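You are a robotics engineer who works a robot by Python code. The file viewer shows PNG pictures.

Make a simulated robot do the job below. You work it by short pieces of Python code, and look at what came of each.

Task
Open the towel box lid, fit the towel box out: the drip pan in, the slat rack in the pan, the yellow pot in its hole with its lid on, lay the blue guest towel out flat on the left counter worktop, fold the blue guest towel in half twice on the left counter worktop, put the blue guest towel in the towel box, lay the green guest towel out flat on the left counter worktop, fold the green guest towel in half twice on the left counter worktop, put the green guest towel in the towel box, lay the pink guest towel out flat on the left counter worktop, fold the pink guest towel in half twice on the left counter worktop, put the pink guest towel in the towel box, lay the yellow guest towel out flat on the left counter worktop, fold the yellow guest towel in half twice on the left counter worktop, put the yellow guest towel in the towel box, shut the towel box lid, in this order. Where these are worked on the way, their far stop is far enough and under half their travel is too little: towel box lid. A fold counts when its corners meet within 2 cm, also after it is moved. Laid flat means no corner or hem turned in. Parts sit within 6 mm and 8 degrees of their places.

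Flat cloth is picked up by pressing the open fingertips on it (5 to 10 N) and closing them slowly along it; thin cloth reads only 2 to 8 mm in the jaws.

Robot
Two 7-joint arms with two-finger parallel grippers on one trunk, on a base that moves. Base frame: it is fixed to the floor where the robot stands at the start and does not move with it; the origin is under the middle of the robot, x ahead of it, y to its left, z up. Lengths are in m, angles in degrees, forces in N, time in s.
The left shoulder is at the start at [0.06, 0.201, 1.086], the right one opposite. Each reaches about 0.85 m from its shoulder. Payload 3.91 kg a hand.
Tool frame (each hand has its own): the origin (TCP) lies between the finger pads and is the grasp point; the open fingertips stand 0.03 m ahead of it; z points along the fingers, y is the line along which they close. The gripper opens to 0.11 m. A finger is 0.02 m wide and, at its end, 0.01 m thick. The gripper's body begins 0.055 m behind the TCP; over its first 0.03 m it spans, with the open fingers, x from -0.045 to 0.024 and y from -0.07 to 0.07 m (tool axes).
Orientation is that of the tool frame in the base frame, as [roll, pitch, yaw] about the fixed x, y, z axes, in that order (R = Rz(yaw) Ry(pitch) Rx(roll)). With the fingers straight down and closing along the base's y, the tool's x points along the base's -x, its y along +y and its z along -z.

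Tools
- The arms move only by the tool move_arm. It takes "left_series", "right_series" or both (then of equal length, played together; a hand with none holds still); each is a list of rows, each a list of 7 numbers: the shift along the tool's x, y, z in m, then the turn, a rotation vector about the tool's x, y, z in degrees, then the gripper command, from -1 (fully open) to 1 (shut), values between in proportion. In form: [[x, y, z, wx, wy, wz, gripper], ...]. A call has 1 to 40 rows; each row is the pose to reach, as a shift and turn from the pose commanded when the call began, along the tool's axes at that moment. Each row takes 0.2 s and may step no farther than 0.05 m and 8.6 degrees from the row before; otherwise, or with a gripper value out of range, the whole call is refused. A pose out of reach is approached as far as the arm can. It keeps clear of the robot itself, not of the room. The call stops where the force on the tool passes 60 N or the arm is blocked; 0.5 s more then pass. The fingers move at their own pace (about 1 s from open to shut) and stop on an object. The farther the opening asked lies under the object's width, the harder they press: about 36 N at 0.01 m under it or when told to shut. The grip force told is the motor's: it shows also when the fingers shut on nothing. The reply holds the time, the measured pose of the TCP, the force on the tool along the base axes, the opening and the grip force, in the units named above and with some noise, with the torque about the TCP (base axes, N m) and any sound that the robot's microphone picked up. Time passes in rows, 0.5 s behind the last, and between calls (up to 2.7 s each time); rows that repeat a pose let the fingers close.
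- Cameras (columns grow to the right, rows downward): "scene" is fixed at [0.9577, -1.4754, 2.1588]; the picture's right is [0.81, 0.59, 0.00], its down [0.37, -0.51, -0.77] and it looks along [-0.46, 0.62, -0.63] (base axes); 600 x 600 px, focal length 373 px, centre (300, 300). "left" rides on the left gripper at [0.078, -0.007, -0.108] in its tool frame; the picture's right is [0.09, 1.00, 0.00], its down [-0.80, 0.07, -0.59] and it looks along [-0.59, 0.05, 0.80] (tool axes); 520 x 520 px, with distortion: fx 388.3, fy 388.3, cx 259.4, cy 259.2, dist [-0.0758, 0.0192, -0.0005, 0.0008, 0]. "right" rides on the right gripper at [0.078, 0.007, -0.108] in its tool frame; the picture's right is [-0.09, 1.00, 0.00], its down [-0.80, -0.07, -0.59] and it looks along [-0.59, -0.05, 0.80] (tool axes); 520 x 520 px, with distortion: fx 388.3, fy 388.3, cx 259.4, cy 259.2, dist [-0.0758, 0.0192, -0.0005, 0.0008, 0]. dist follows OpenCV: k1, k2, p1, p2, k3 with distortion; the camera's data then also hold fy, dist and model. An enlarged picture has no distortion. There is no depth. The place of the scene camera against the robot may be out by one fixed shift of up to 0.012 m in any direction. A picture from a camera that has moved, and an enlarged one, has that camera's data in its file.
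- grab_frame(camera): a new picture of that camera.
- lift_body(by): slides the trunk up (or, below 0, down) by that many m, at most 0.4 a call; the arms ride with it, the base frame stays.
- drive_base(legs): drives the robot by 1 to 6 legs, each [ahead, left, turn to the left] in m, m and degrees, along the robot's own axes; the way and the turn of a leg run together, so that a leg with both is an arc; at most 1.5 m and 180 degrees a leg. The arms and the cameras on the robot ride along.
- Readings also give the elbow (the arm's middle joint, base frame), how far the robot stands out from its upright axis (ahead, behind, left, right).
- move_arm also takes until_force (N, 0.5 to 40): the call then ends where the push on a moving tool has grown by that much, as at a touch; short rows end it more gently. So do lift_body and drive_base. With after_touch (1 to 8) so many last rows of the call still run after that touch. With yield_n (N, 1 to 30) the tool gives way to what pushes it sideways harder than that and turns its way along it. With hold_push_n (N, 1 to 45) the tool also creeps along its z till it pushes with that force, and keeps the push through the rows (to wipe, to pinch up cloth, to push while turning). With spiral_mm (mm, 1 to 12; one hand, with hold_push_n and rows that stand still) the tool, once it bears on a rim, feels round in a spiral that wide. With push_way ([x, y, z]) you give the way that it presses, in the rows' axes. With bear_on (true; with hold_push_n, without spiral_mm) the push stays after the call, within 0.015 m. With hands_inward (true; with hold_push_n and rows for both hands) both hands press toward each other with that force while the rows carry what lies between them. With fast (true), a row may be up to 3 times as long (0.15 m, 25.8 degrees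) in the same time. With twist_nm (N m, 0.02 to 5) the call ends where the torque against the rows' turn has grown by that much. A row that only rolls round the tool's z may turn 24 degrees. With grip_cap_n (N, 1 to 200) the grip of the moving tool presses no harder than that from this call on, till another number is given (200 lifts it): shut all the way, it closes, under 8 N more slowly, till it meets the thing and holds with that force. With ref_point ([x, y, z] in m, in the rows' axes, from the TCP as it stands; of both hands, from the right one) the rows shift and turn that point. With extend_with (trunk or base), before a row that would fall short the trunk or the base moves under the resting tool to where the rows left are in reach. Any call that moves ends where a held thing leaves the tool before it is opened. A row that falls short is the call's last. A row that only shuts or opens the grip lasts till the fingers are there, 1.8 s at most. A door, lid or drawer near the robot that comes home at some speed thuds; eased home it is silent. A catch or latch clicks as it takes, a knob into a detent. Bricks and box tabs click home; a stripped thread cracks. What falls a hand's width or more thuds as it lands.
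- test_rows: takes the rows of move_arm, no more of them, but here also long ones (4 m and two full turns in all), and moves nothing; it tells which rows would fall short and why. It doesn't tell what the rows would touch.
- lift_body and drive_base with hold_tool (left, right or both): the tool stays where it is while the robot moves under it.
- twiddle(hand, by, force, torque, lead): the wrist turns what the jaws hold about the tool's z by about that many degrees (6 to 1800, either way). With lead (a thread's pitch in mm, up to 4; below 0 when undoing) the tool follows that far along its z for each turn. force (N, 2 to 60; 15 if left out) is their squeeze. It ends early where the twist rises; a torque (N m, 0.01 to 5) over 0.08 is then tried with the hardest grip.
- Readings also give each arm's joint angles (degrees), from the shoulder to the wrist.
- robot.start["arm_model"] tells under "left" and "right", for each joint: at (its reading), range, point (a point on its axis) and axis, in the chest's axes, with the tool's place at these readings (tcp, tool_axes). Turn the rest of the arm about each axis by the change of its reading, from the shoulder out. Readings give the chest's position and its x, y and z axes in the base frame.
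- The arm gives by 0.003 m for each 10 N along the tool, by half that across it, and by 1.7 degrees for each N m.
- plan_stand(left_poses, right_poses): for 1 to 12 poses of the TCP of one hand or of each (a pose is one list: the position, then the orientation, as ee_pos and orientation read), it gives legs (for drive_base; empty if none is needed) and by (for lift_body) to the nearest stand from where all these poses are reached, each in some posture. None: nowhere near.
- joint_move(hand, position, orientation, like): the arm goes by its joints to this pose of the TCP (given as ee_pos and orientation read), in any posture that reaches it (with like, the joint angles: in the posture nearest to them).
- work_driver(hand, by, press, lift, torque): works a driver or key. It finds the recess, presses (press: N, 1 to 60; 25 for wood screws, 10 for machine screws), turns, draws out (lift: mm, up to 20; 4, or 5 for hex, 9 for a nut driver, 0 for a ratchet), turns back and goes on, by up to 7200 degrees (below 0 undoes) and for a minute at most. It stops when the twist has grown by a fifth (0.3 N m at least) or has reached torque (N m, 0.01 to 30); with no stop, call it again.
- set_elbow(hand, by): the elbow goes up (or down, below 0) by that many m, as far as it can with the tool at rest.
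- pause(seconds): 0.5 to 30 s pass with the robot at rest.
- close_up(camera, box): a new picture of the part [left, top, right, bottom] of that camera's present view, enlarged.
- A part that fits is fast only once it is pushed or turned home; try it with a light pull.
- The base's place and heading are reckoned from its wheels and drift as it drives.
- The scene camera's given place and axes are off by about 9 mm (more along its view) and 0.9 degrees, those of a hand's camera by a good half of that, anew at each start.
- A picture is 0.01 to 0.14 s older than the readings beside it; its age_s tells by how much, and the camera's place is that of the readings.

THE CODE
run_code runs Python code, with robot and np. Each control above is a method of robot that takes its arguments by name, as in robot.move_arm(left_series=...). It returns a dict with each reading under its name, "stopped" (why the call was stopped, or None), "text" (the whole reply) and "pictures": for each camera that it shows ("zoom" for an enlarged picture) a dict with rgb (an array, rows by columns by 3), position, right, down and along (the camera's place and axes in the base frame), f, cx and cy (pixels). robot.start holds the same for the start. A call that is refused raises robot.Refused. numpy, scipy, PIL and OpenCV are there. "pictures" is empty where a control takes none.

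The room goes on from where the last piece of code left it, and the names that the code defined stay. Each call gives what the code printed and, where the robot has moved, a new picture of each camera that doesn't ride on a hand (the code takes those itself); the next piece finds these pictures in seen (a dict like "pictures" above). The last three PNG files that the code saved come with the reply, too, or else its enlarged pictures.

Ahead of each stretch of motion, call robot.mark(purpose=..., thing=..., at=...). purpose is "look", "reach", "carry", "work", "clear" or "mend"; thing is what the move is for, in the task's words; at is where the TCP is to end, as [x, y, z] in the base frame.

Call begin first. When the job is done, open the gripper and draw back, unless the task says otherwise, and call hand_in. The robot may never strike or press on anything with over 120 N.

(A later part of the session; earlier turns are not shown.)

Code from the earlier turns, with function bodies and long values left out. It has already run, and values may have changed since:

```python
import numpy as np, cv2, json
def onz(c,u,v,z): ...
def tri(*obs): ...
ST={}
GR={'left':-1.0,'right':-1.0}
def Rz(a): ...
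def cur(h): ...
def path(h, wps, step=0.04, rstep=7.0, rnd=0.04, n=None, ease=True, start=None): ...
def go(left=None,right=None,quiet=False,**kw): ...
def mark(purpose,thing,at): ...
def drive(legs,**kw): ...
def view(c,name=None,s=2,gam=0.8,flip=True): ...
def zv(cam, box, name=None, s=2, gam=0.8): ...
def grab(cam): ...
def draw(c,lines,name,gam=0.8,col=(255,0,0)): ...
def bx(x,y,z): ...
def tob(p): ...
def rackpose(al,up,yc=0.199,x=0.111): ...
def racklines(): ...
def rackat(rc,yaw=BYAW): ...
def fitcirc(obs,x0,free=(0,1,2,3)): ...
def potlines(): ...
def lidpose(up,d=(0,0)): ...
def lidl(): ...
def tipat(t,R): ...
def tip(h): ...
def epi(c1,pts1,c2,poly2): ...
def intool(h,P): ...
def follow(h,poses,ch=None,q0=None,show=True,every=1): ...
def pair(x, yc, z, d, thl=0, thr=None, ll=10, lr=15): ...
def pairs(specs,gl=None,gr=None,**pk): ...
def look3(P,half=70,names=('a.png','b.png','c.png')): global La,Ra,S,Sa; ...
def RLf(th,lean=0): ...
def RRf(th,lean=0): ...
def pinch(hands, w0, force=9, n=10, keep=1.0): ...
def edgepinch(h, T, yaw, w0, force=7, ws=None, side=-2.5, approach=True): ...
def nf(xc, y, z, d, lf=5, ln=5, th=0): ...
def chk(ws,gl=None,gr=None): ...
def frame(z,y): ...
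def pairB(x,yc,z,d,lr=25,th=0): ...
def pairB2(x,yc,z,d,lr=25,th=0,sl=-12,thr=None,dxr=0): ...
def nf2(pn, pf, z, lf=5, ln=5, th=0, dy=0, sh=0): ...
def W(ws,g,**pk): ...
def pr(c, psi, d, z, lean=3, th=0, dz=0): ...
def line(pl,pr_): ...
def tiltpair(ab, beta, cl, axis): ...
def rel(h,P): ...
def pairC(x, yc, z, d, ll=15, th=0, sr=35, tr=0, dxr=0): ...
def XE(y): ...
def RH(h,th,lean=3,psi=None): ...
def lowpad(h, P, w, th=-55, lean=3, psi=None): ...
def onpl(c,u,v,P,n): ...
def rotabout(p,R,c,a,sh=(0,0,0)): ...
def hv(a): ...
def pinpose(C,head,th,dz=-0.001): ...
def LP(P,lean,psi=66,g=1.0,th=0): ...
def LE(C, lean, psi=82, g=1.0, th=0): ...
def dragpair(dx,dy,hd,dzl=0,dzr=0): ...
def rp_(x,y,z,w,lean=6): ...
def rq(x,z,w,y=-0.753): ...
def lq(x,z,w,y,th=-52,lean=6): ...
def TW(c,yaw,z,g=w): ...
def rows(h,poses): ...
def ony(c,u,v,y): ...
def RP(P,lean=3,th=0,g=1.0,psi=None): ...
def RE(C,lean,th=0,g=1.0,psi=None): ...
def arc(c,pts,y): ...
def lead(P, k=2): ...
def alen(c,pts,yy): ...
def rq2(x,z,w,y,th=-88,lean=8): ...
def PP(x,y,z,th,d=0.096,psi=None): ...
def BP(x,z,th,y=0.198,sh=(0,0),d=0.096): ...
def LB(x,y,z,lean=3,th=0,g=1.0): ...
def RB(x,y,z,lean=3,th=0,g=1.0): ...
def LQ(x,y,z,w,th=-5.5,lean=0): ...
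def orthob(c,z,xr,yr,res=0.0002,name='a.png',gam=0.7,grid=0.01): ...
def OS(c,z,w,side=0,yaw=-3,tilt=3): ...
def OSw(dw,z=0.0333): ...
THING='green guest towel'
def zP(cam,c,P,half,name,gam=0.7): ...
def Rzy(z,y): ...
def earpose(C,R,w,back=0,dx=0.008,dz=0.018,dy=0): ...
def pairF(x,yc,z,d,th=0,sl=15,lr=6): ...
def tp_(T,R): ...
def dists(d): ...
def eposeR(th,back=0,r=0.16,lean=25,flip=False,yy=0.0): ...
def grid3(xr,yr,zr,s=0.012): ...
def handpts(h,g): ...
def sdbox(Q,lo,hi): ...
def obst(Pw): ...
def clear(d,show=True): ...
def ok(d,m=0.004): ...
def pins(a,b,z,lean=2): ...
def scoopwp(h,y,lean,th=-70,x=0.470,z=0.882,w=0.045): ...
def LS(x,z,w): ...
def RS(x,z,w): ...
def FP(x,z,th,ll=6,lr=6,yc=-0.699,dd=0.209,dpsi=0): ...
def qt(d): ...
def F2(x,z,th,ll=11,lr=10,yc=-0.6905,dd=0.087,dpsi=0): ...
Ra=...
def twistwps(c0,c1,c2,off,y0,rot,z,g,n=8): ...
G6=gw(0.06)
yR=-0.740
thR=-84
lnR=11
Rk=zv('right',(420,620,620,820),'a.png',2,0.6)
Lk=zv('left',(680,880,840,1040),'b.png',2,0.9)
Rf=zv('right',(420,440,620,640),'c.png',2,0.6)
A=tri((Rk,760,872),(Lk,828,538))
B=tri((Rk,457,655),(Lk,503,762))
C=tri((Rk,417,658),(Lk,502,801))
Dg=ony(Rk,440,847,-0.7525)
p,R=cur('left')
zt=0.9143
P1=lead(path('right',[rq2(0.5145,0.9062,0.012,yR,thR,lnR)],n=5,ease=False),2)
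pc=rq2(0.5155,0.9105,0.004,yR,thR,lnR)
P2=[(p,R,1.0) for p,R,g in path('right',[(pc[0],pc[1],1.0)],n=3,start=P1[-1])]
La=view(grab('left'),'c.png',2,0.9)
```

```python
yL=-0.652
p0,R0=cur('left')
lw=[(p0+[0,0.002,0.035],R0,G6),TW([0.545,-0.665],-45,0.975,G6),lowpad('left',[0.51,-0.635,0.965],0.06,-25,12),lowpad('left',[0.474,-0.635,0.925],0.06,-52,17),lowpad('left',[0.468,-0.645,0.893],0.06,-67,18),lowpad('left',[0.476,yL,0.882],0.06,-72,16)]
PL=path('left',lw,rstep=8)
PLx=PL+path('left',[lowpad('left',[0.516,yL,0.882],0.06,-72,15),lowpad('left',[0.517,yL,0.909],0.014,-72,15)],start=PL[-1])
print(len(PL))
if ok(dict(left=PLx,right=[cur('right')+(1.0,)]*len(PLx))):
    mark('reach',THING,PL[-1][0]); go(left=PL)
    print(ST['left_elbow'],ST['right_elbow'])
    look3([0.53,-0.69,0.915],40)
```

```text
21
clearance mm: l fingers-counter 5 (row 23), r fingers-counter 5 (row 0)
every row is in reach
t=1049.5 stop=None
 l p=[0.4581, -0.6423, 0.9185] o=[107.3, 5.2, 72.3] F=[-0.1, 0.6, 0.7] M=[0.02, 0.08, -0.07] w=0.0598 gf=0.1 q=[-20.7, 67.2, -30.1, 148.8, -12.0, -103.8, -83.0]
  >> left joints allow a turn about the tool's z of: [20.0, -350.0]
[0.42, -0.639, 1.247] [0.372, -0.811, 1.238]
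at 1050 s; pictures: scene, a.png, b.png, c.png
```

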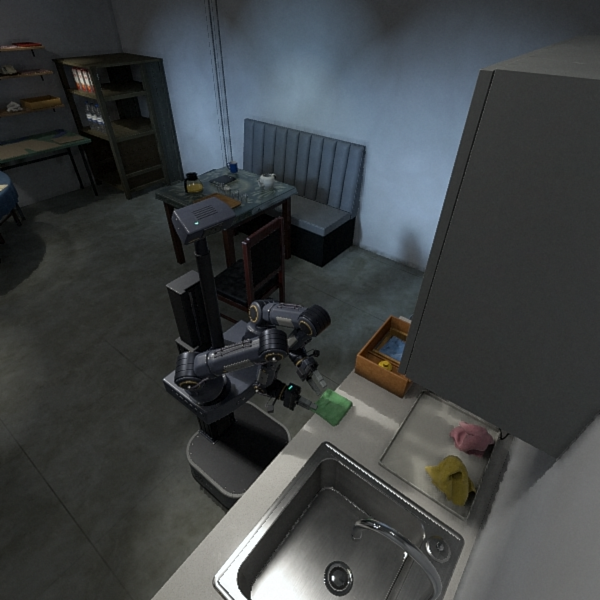

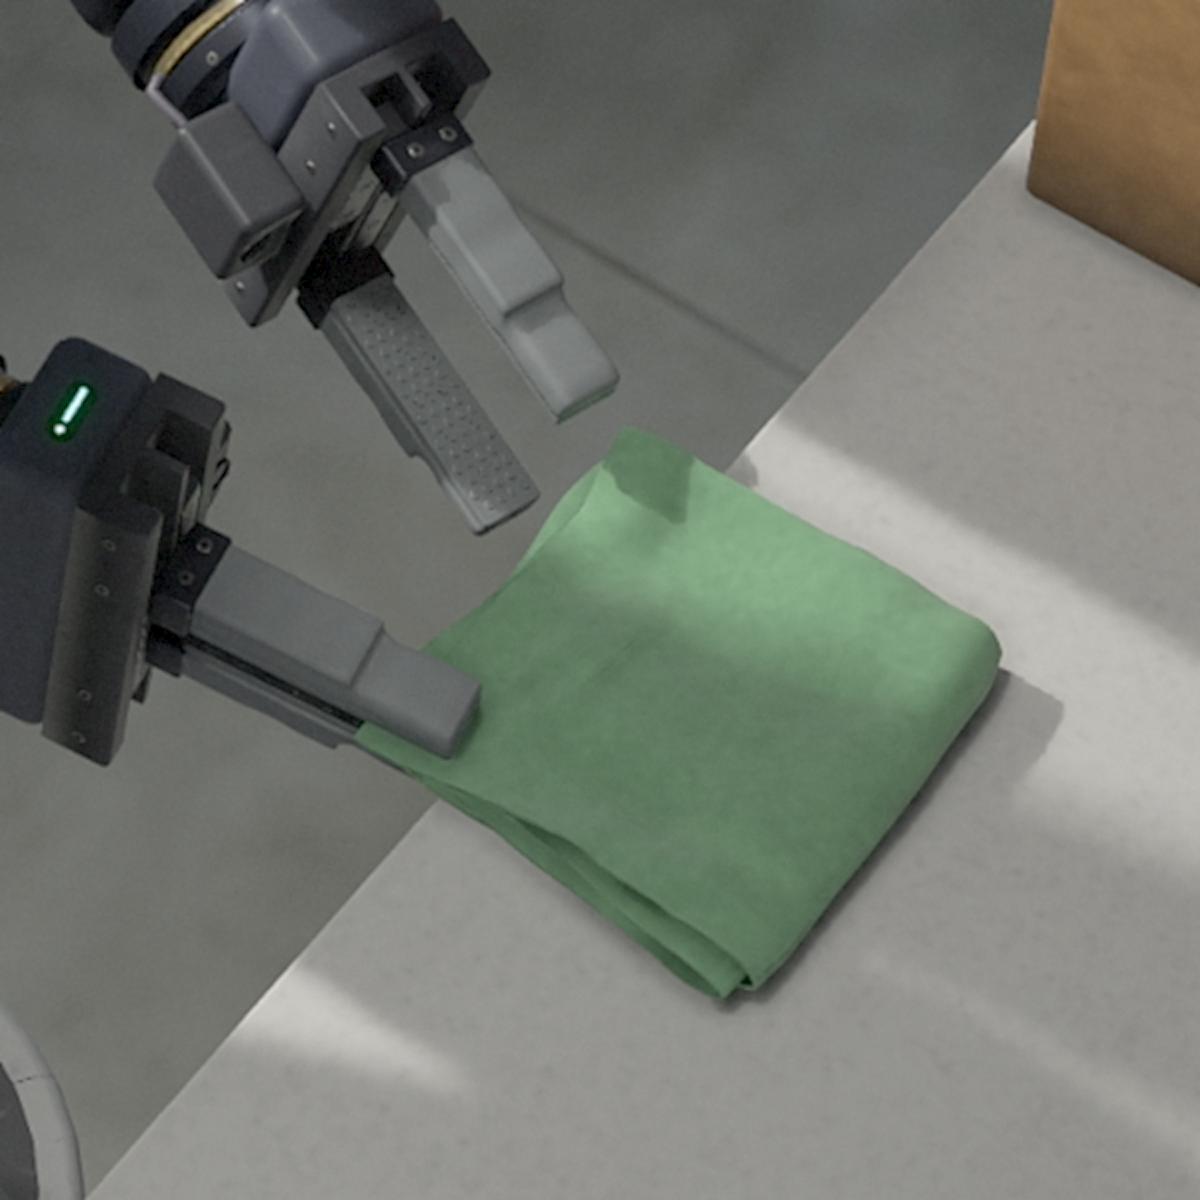

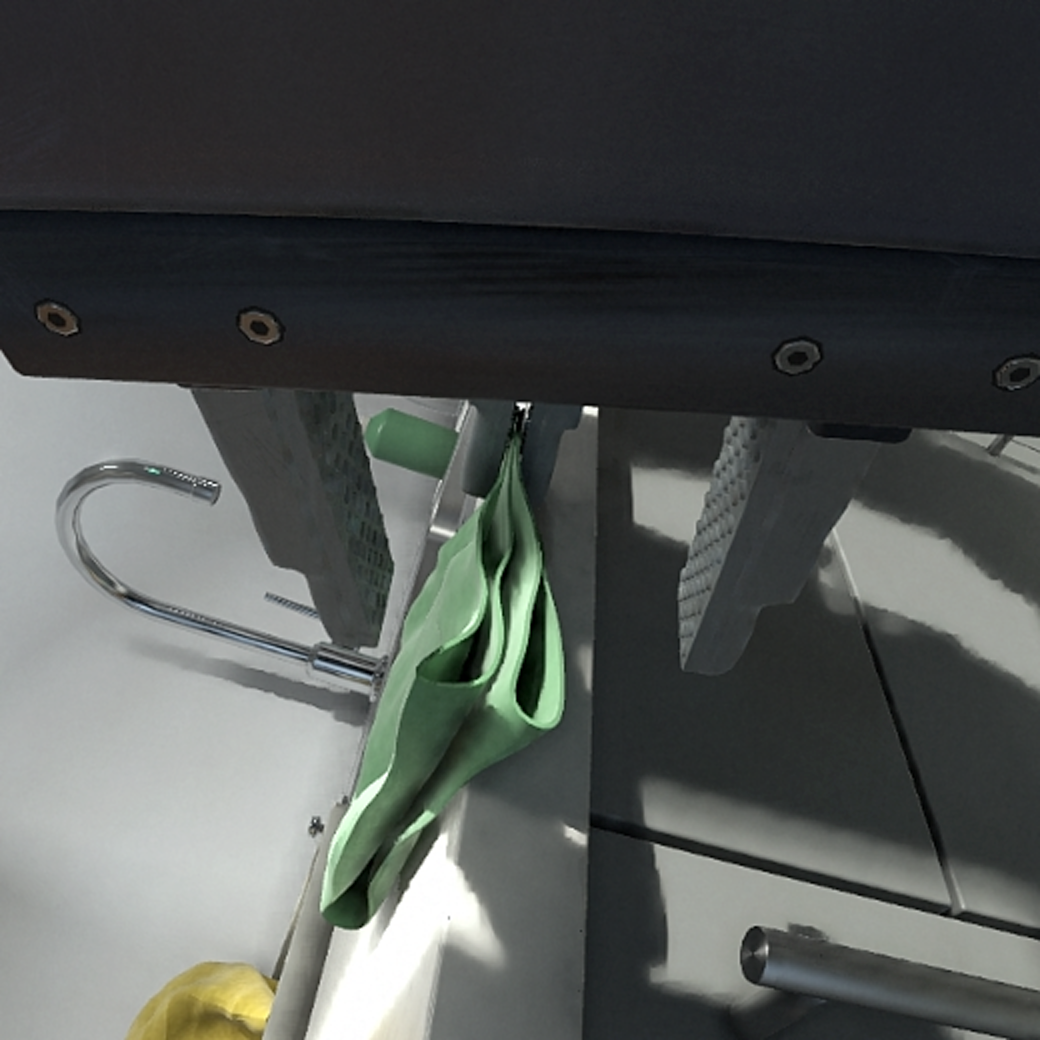

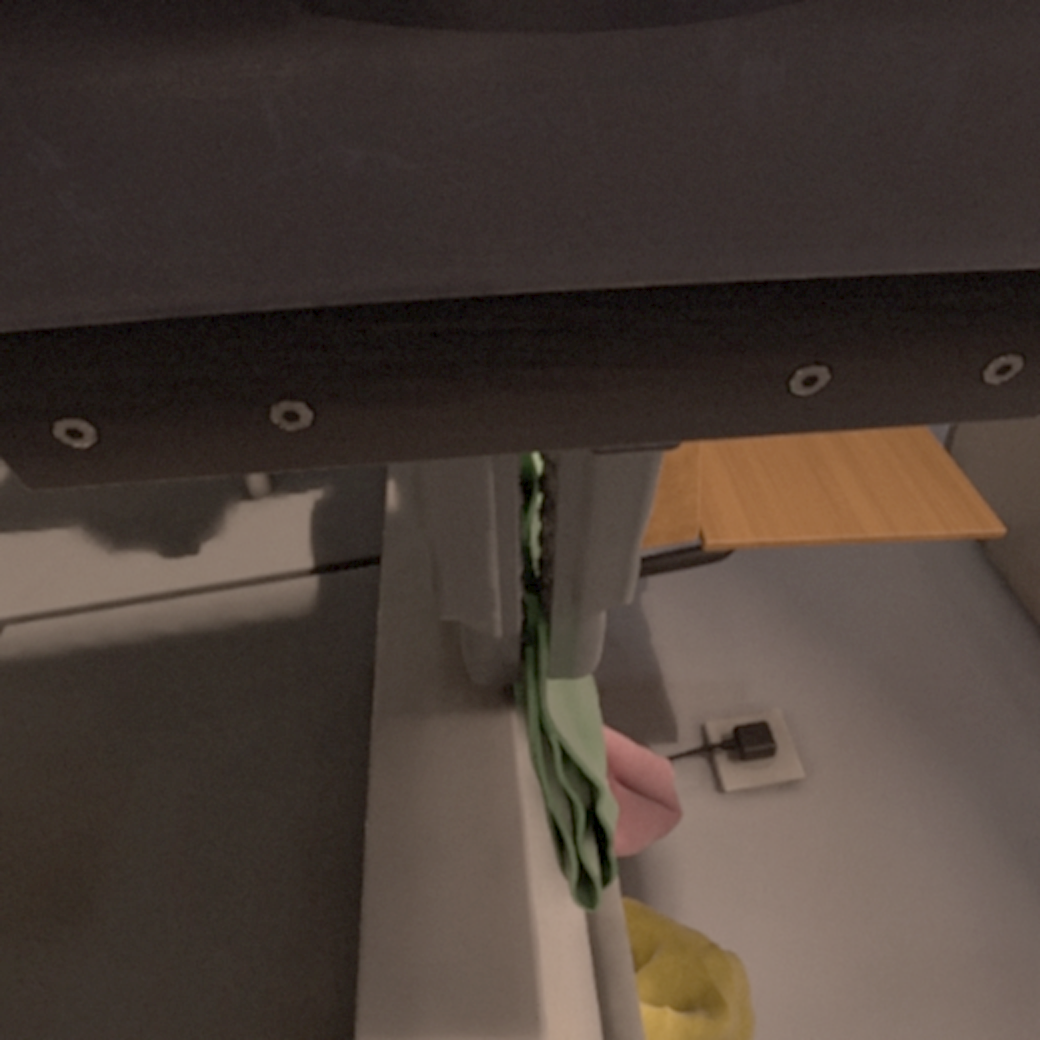

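```python
print([ony(La,u,v,-0.642).round(4) for u,v in ((418,674),(550,727))])
P1=path('left',[lowpad('left',[0.5155,yL,0.882],0.06,-72,14)],step=0.012)
P2=lead(path('left',[lowpad('left',[0.517,yL,0.897],0.042,-74,13),lowpad('left',[0.517,yL,0.908],0.015,-75,13)],step=0.0035,start=P1[-1]),2)
if ok(dict(left=P1+P2,right=[cur('right')+(1.0,)]*len(P1+P2))):
    mark('reach',THING,P2[-1][0]); go(left=P1+P2)
    La=view(grab('left'),'b.png',2,0.9)
    Lz=zv('left',(380,440,700,760),'a.png',2,0.9)
```

```text
[array([ 0.4994, -0.642 ,  0.9282]), array([ 0.5033, -0.642 ,  0.8981])]
clearance mm: l fingers-counter 2 (row 6), r fingers-counter 5 (row 0)
every row is in reach
t=1051.8 stop=None
 l p=[0.4905, -0.6445, 0.9216] o=[104.7, 3.4, 75.1] F=[0.1, 0.4, 0.5] M=[0.01, 0.05, -0.06] w=0.0151 gf=0.1 q=[-22.8, 65.3, -28.5, 144.0, -5.9, -98.8, -82.9]
  >> left joints allow a turn about the tool's z of: [30.0, -340.0]
at 1052 s; pictures: scene, b.png, a.png
```

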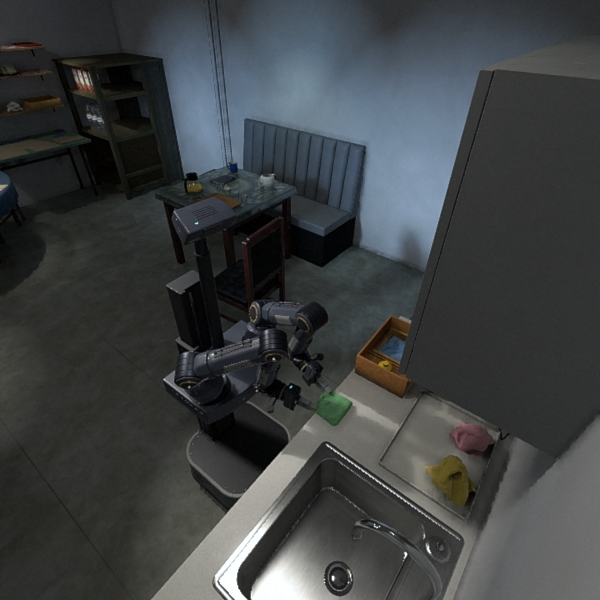

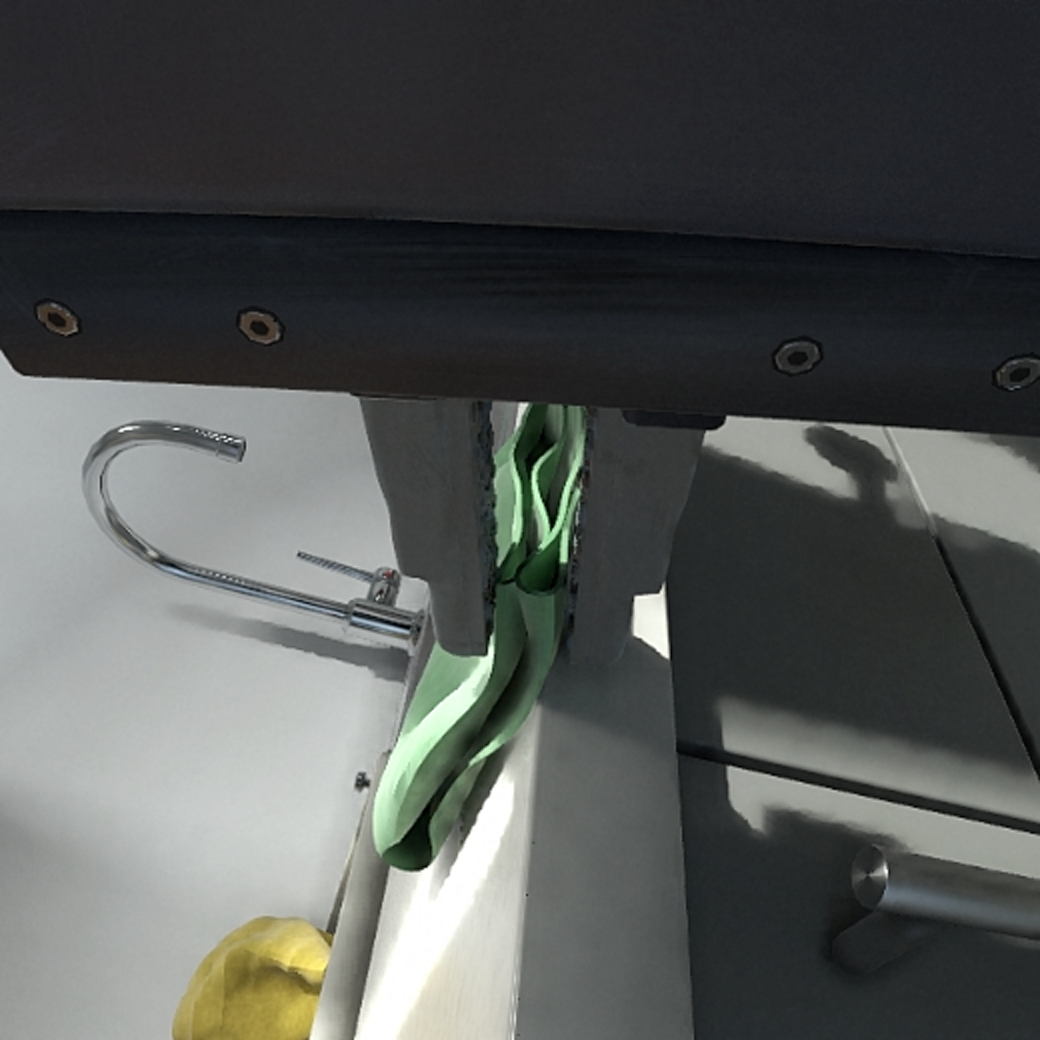

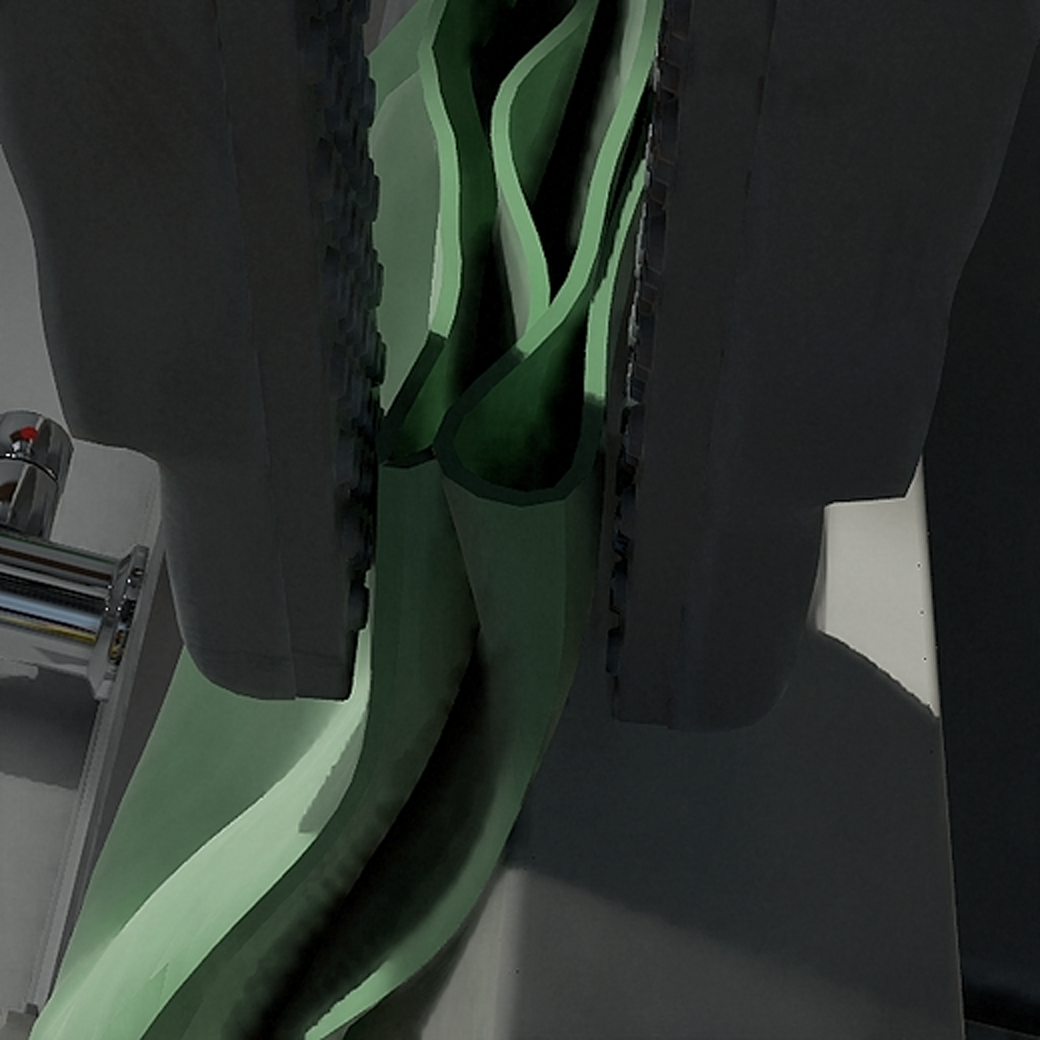

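```python
pc=lowpad('left',[0.5185,yL,0.9138],0.003,-75,13)
Pc=[(p,R,1.0) for p,R,g in path('left',[(pc[0],pc[1],1.0)],n=3)]
go(left=Pc+[Pc[-1]])
dG=float(np.linalg.norm(tip('left')-tip('right'))); print(tip('left'),tip('right'),dG)
dG=0.0875
d=W([PP(0.523,-0.696,0.955,-66,dG),PP(0.552,-0.69,1.03,-40,dG),PP(0.56,-0.665,1.145,-22,dG)],1.0,step=0.018,rstep=5.5)
print(len(d['left']),dists(d))
if ST['left_width']>0.003 and ok(d):
    mark('carry',THING,d['left'][-1][0]); go(**d)
    look3([0.56,-0.665,1.08],50)
```

```text
t=1054.0 stop=None
 l p=[0.491, -0.6449, 0.9218] o=[104.8, 3.5, 75.1] F=[0.3, 0.5, 1.8] M=[-0.01, 0.0, -0.04] w=0.0040 gf=36.2 q=[-22.8, 65.2, -28.4, 144.0, -5.8, -98.6, -82.8]
  >> left joints allow a turn about the tool's z of: [30.0, -340.0]
[ 0.5189 -0.6528  0.9142] [ 0.5148 -0.7394  0.9137] 0.08669910009009377
17 [0.088, 0.088, 0.089, 0.089, 0.089, 0.089, 0.089, 0.089, 0.089, 0.089, 0.089, 0.088, 0.088, 0.088, 0.088, 0.088, 0.087]
clearance mm: l fingers-counter 8 (row 0), r fingers-counter 5 (row 0)
every row is in reach
t=1059.0 stop=None
 l p=[0.5504, -0.6142, 1.1713] o=[157.4, 10.3, 83.3] F=[0.2, 0.0, 0.4] M=[0.0, -0.01, 0.0] w=0.0040 gf=36.2 q=[-58.7, 13.0, -53.5, 95.5, 0.1, 55.8, -88.5]
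 r p=[0.5482, -0.7126, 1.1735] o=[-157.9, 9.2, -88.5] F=[0.9, 0.5, -0.8] M=[-0.07, 0.05, -0.02] w=0.0043 gf=35.7 q=[-79.1, 47.4, -65.6, 78.9, 27.4, 62.0, -76.6]
  >> left joints allow a turn about the tool's z of: [90.0, -200.0] | right joints allow a turn about the tool's z of: [270.0, -120.0]
at 1060 s; pictures: scene, a.png, b.png, c.png
```

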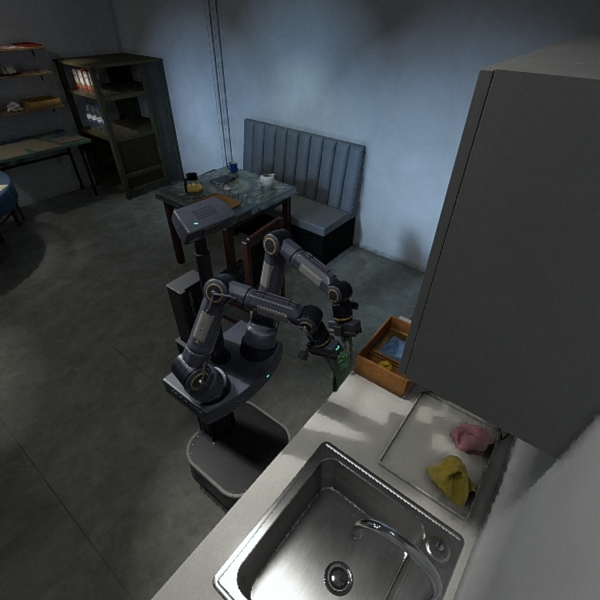

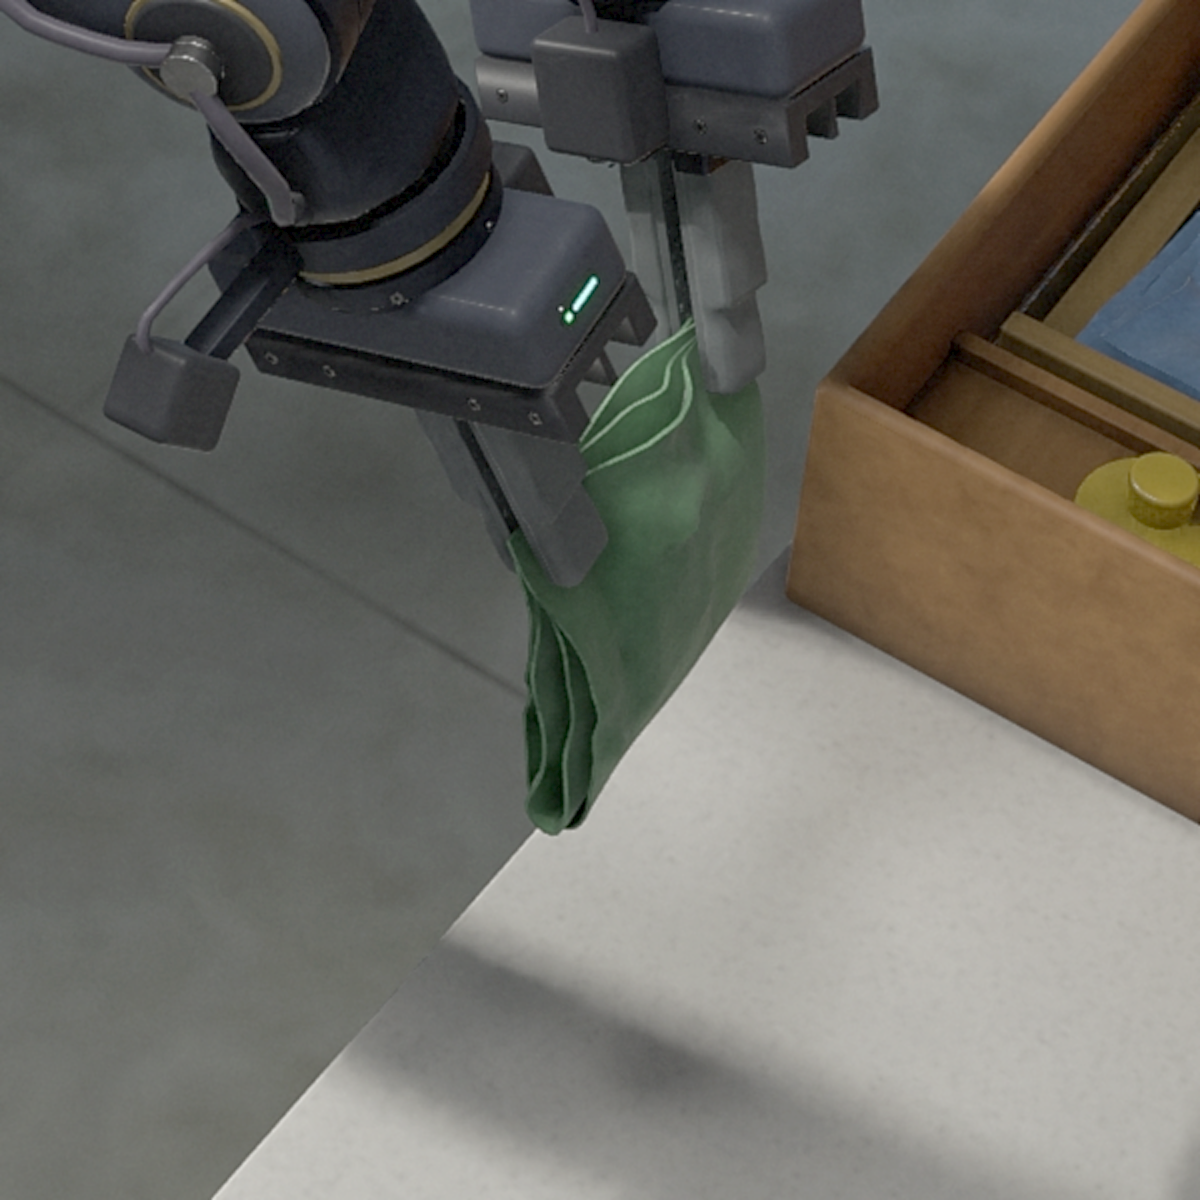

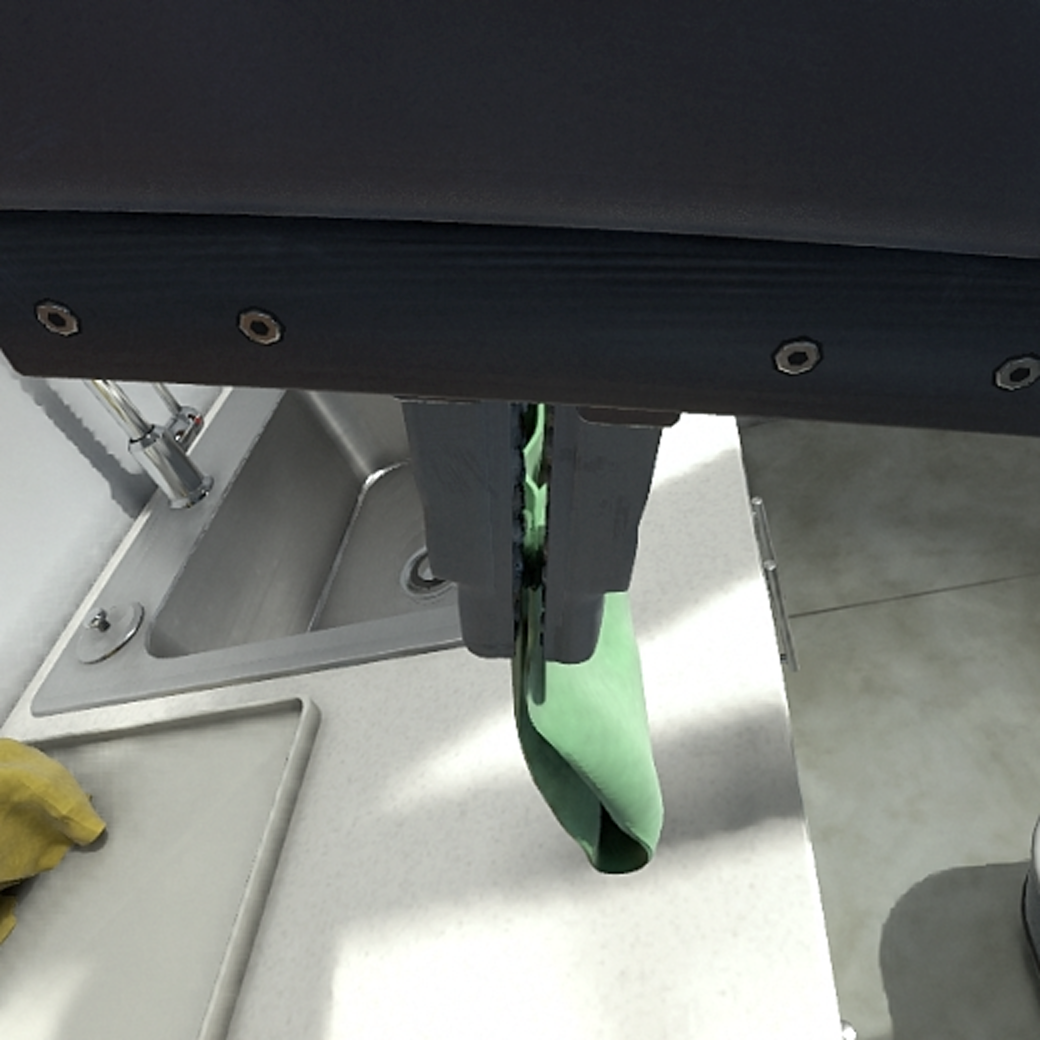

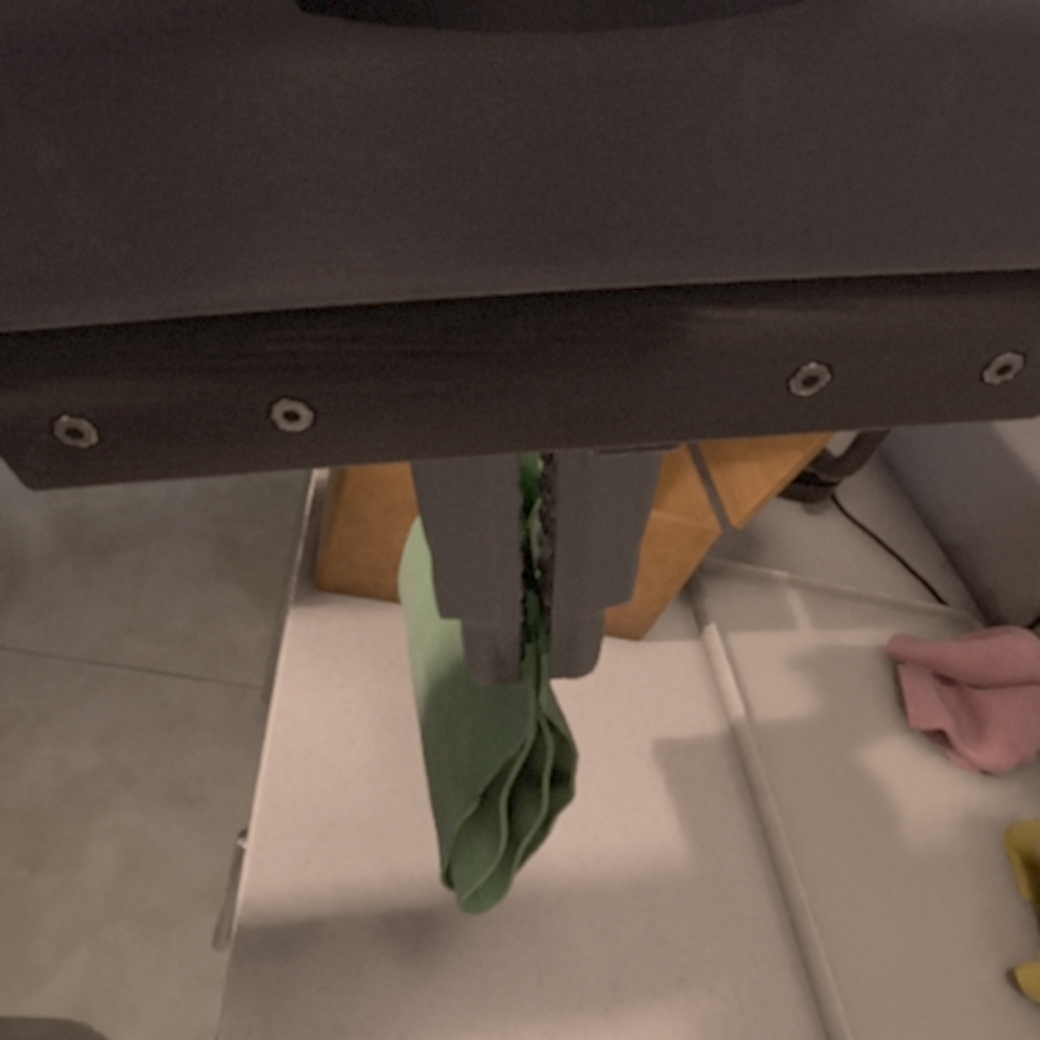

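```python
def goto(x,y,hd=None):
    bxy=np.array(ST['robot x, y, heading'],float); dl=Rz(-bxy[2])@np.array([x-bxy[0],y-bxy[1],0])
    return drive([[float(dl[0]),float(dl[1]),0.0 if hd is None else float(hd-bxy[2])]])
tgt=BP(0.140,0.232,-18,0.208,d=dG)
mark('carry',THING,tgt[0][0])
goto(0.219,-0.611)
d=W([BP(0.150,0.238,-20,0.10,d=dG),tgt],1.0,step=0.022)
print(len(d['left']),dists(d))
if ok(d):
    go(**d)
    look3(bx(0.11,0.2,0.1),50)
```

```text
t=1061.7 stop=None
 l p=[0.714, -0.4595, 1.1706] o=[157.6, 10.5, 83.4] F=[0.1, 0.3, 0.6] M=[-0.02, -0.01, -0.01] w=0.0040 gf=35.7 q=[-58.2, 13.3, -53.3, 95.3, 0.7, 56.0, -88.9]
 r p=[0.7118, -0.5573, 1.1725] o=[-158.4, 9.3, -88.5] F=[0.7, 0.6, -0.4] M=[-0.1, 0.06, -0.04] w=0.0043 gf=36.0 q=[-78.6, 47.5, -65.2, 78.5, 27.6, 62.5, -76.6]
[0.2251, -0.6123, -2.5] [0.52, 0.29, 0.31, 0.29] [0.2279, -0.6131, 1.0867]
12 [0.087, 0.087, 0.087, 0.087, 0.087, 0.087, 0.087, 0.087, 0.087, 0.087, 0.087, 0.087]
clearance mm: all over 25
every row is in reach
t=1065.0 stop=None
 l p=[0.6822, -0.2407, 1.1675] o=[161.7, 10.5, 84.2] F=[0.0, 0.1, 0.5] M=[-0.01, -0.05, 0.0] w=0.0040 gf=36.1 q=[-34.8, 9.0, -63.6, 85.9, 9.3, 70.5, -123.8]
 r p=[0.678, -0.3397, 1.1676] o=[-161.7, 9.7, -88.9] F=[0.7, 0.7, -0.4] M=[-0.1, 0.06, -0.04] w=0.0043 gf=35.6 q=[-73.6, 70.7, -57.7, 36.5, 34.0, 81.4, -49.7]
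  >> left joints allow a turn about the tool's z of: [50.0, -180.0] | right joints allow a turn about the tool's z of: [220.0, -130.0]
at 1065 s; pictures: scene, a.png, b.png, c.png
```

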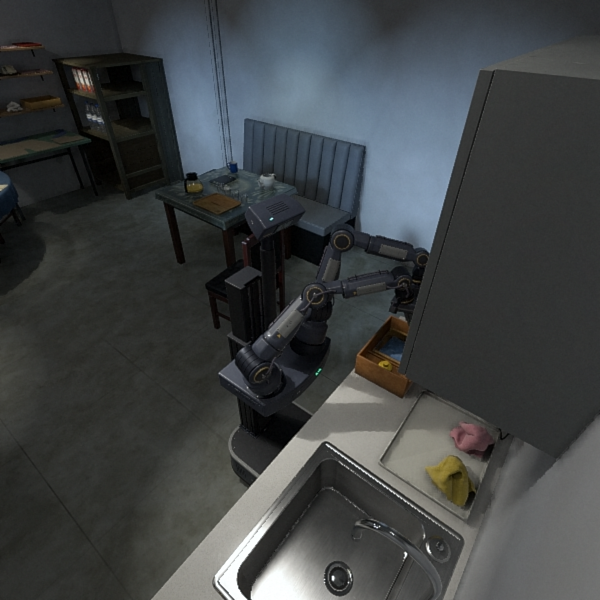

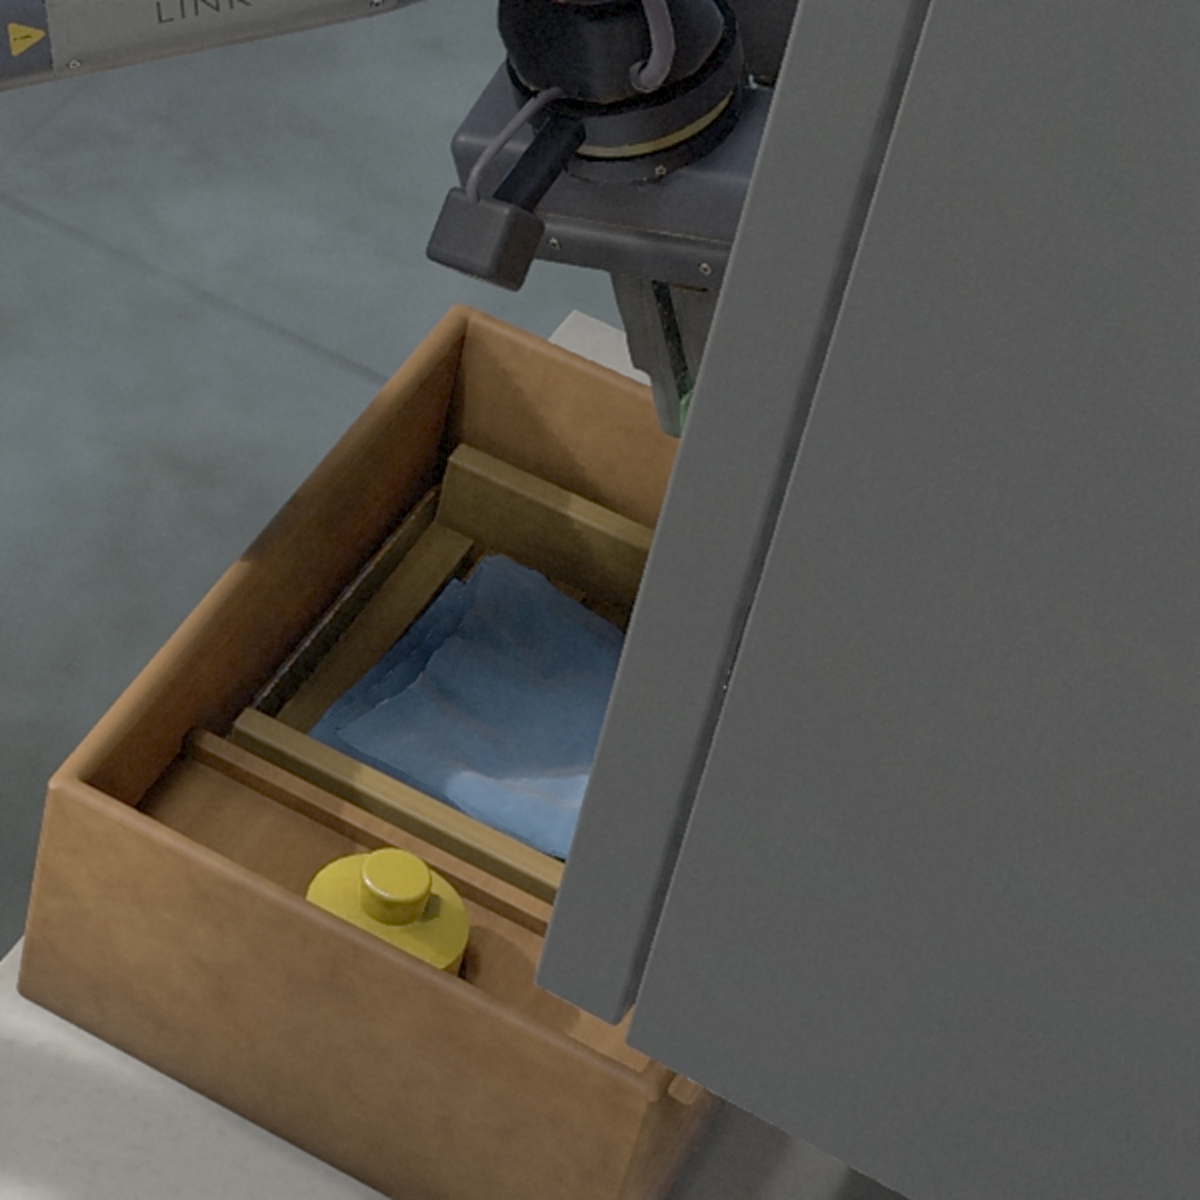

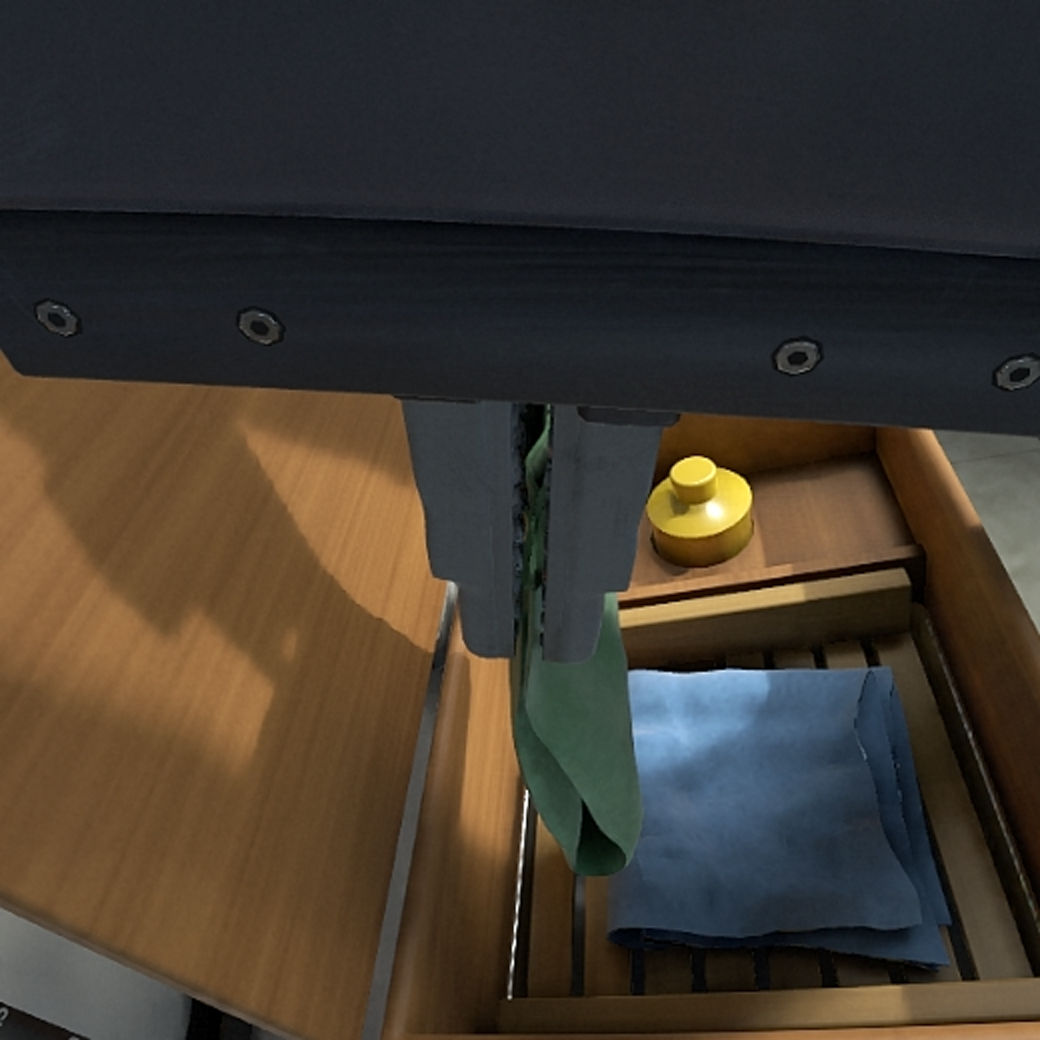

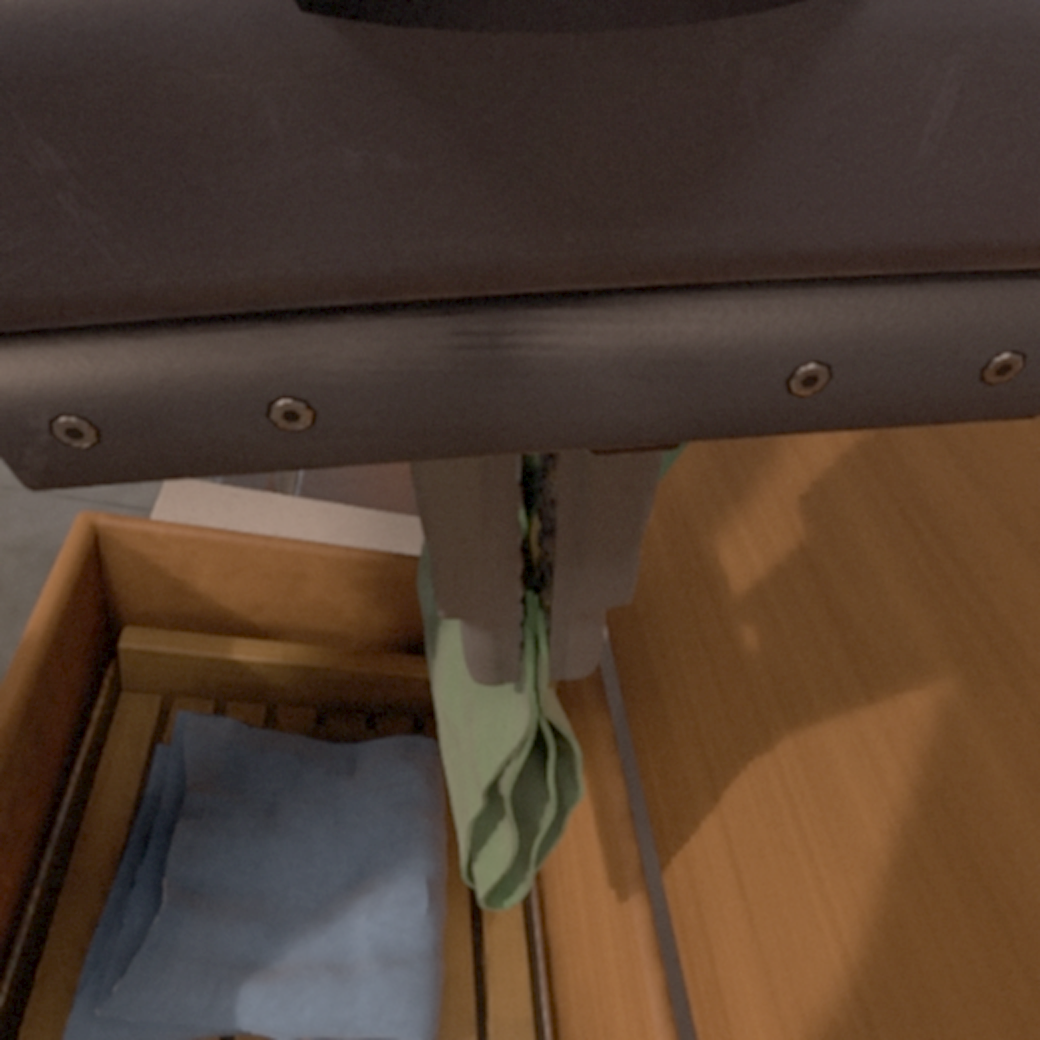

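```python
def boxlines():
    L=[[bx(x,y,0.11) for x,y in ((0,0),(0.22,0),(0.22,0.31),(0,0.31),(0,0))],[bx(x,y,0.11) for x,y in ((0.009,0.009),(0.211,0.009),(0.211,0.301),(0.009,0.301),(0.009,0.009))],
       [bx(0.02,0.279,0.061),bx(0.204,0.279,0.061)],[bx(0.02,0.117,0.061),bx(0.204,0.117,0.061)],[bx(0.11,0.045,0.10)]]
    return L
pts=[[bx(0.057,0.254,0.052)],[bx(0.050,0.263,0.040)],[bx(0.045,0.249,0.036)]]
draw(La,boxlines()+pts,'a.png',0.7); draw(Ra,boxlines()+pts,'b.png',0.6)
print('A',tob(tri((La,921,924),(Ra,190,716))[0]),'B',tob(tri((La,949,964),(Ra,178,711))[0]),'D',tob(tri((La,951,922),(Ra,158,744))[0]))
print('bottom L',tob(onpl(La,600,876,bx(0,0.264,0),np.array([0,1,0]))),'R',tob(onpl(Ra,495,908,bx(0,0.152,0),np.array([0,1,0]))))
```

```text
A [0.0568 0.2526 0.0531] B [0.05   0.2621 0.0413] D [0.0447 0.2475 0.0379]
bottom L [0.1466 0.2666 0.1435] R [0.1644 0.1549 0.1113]
at 1065 s; pictures: a.png, b.png
```

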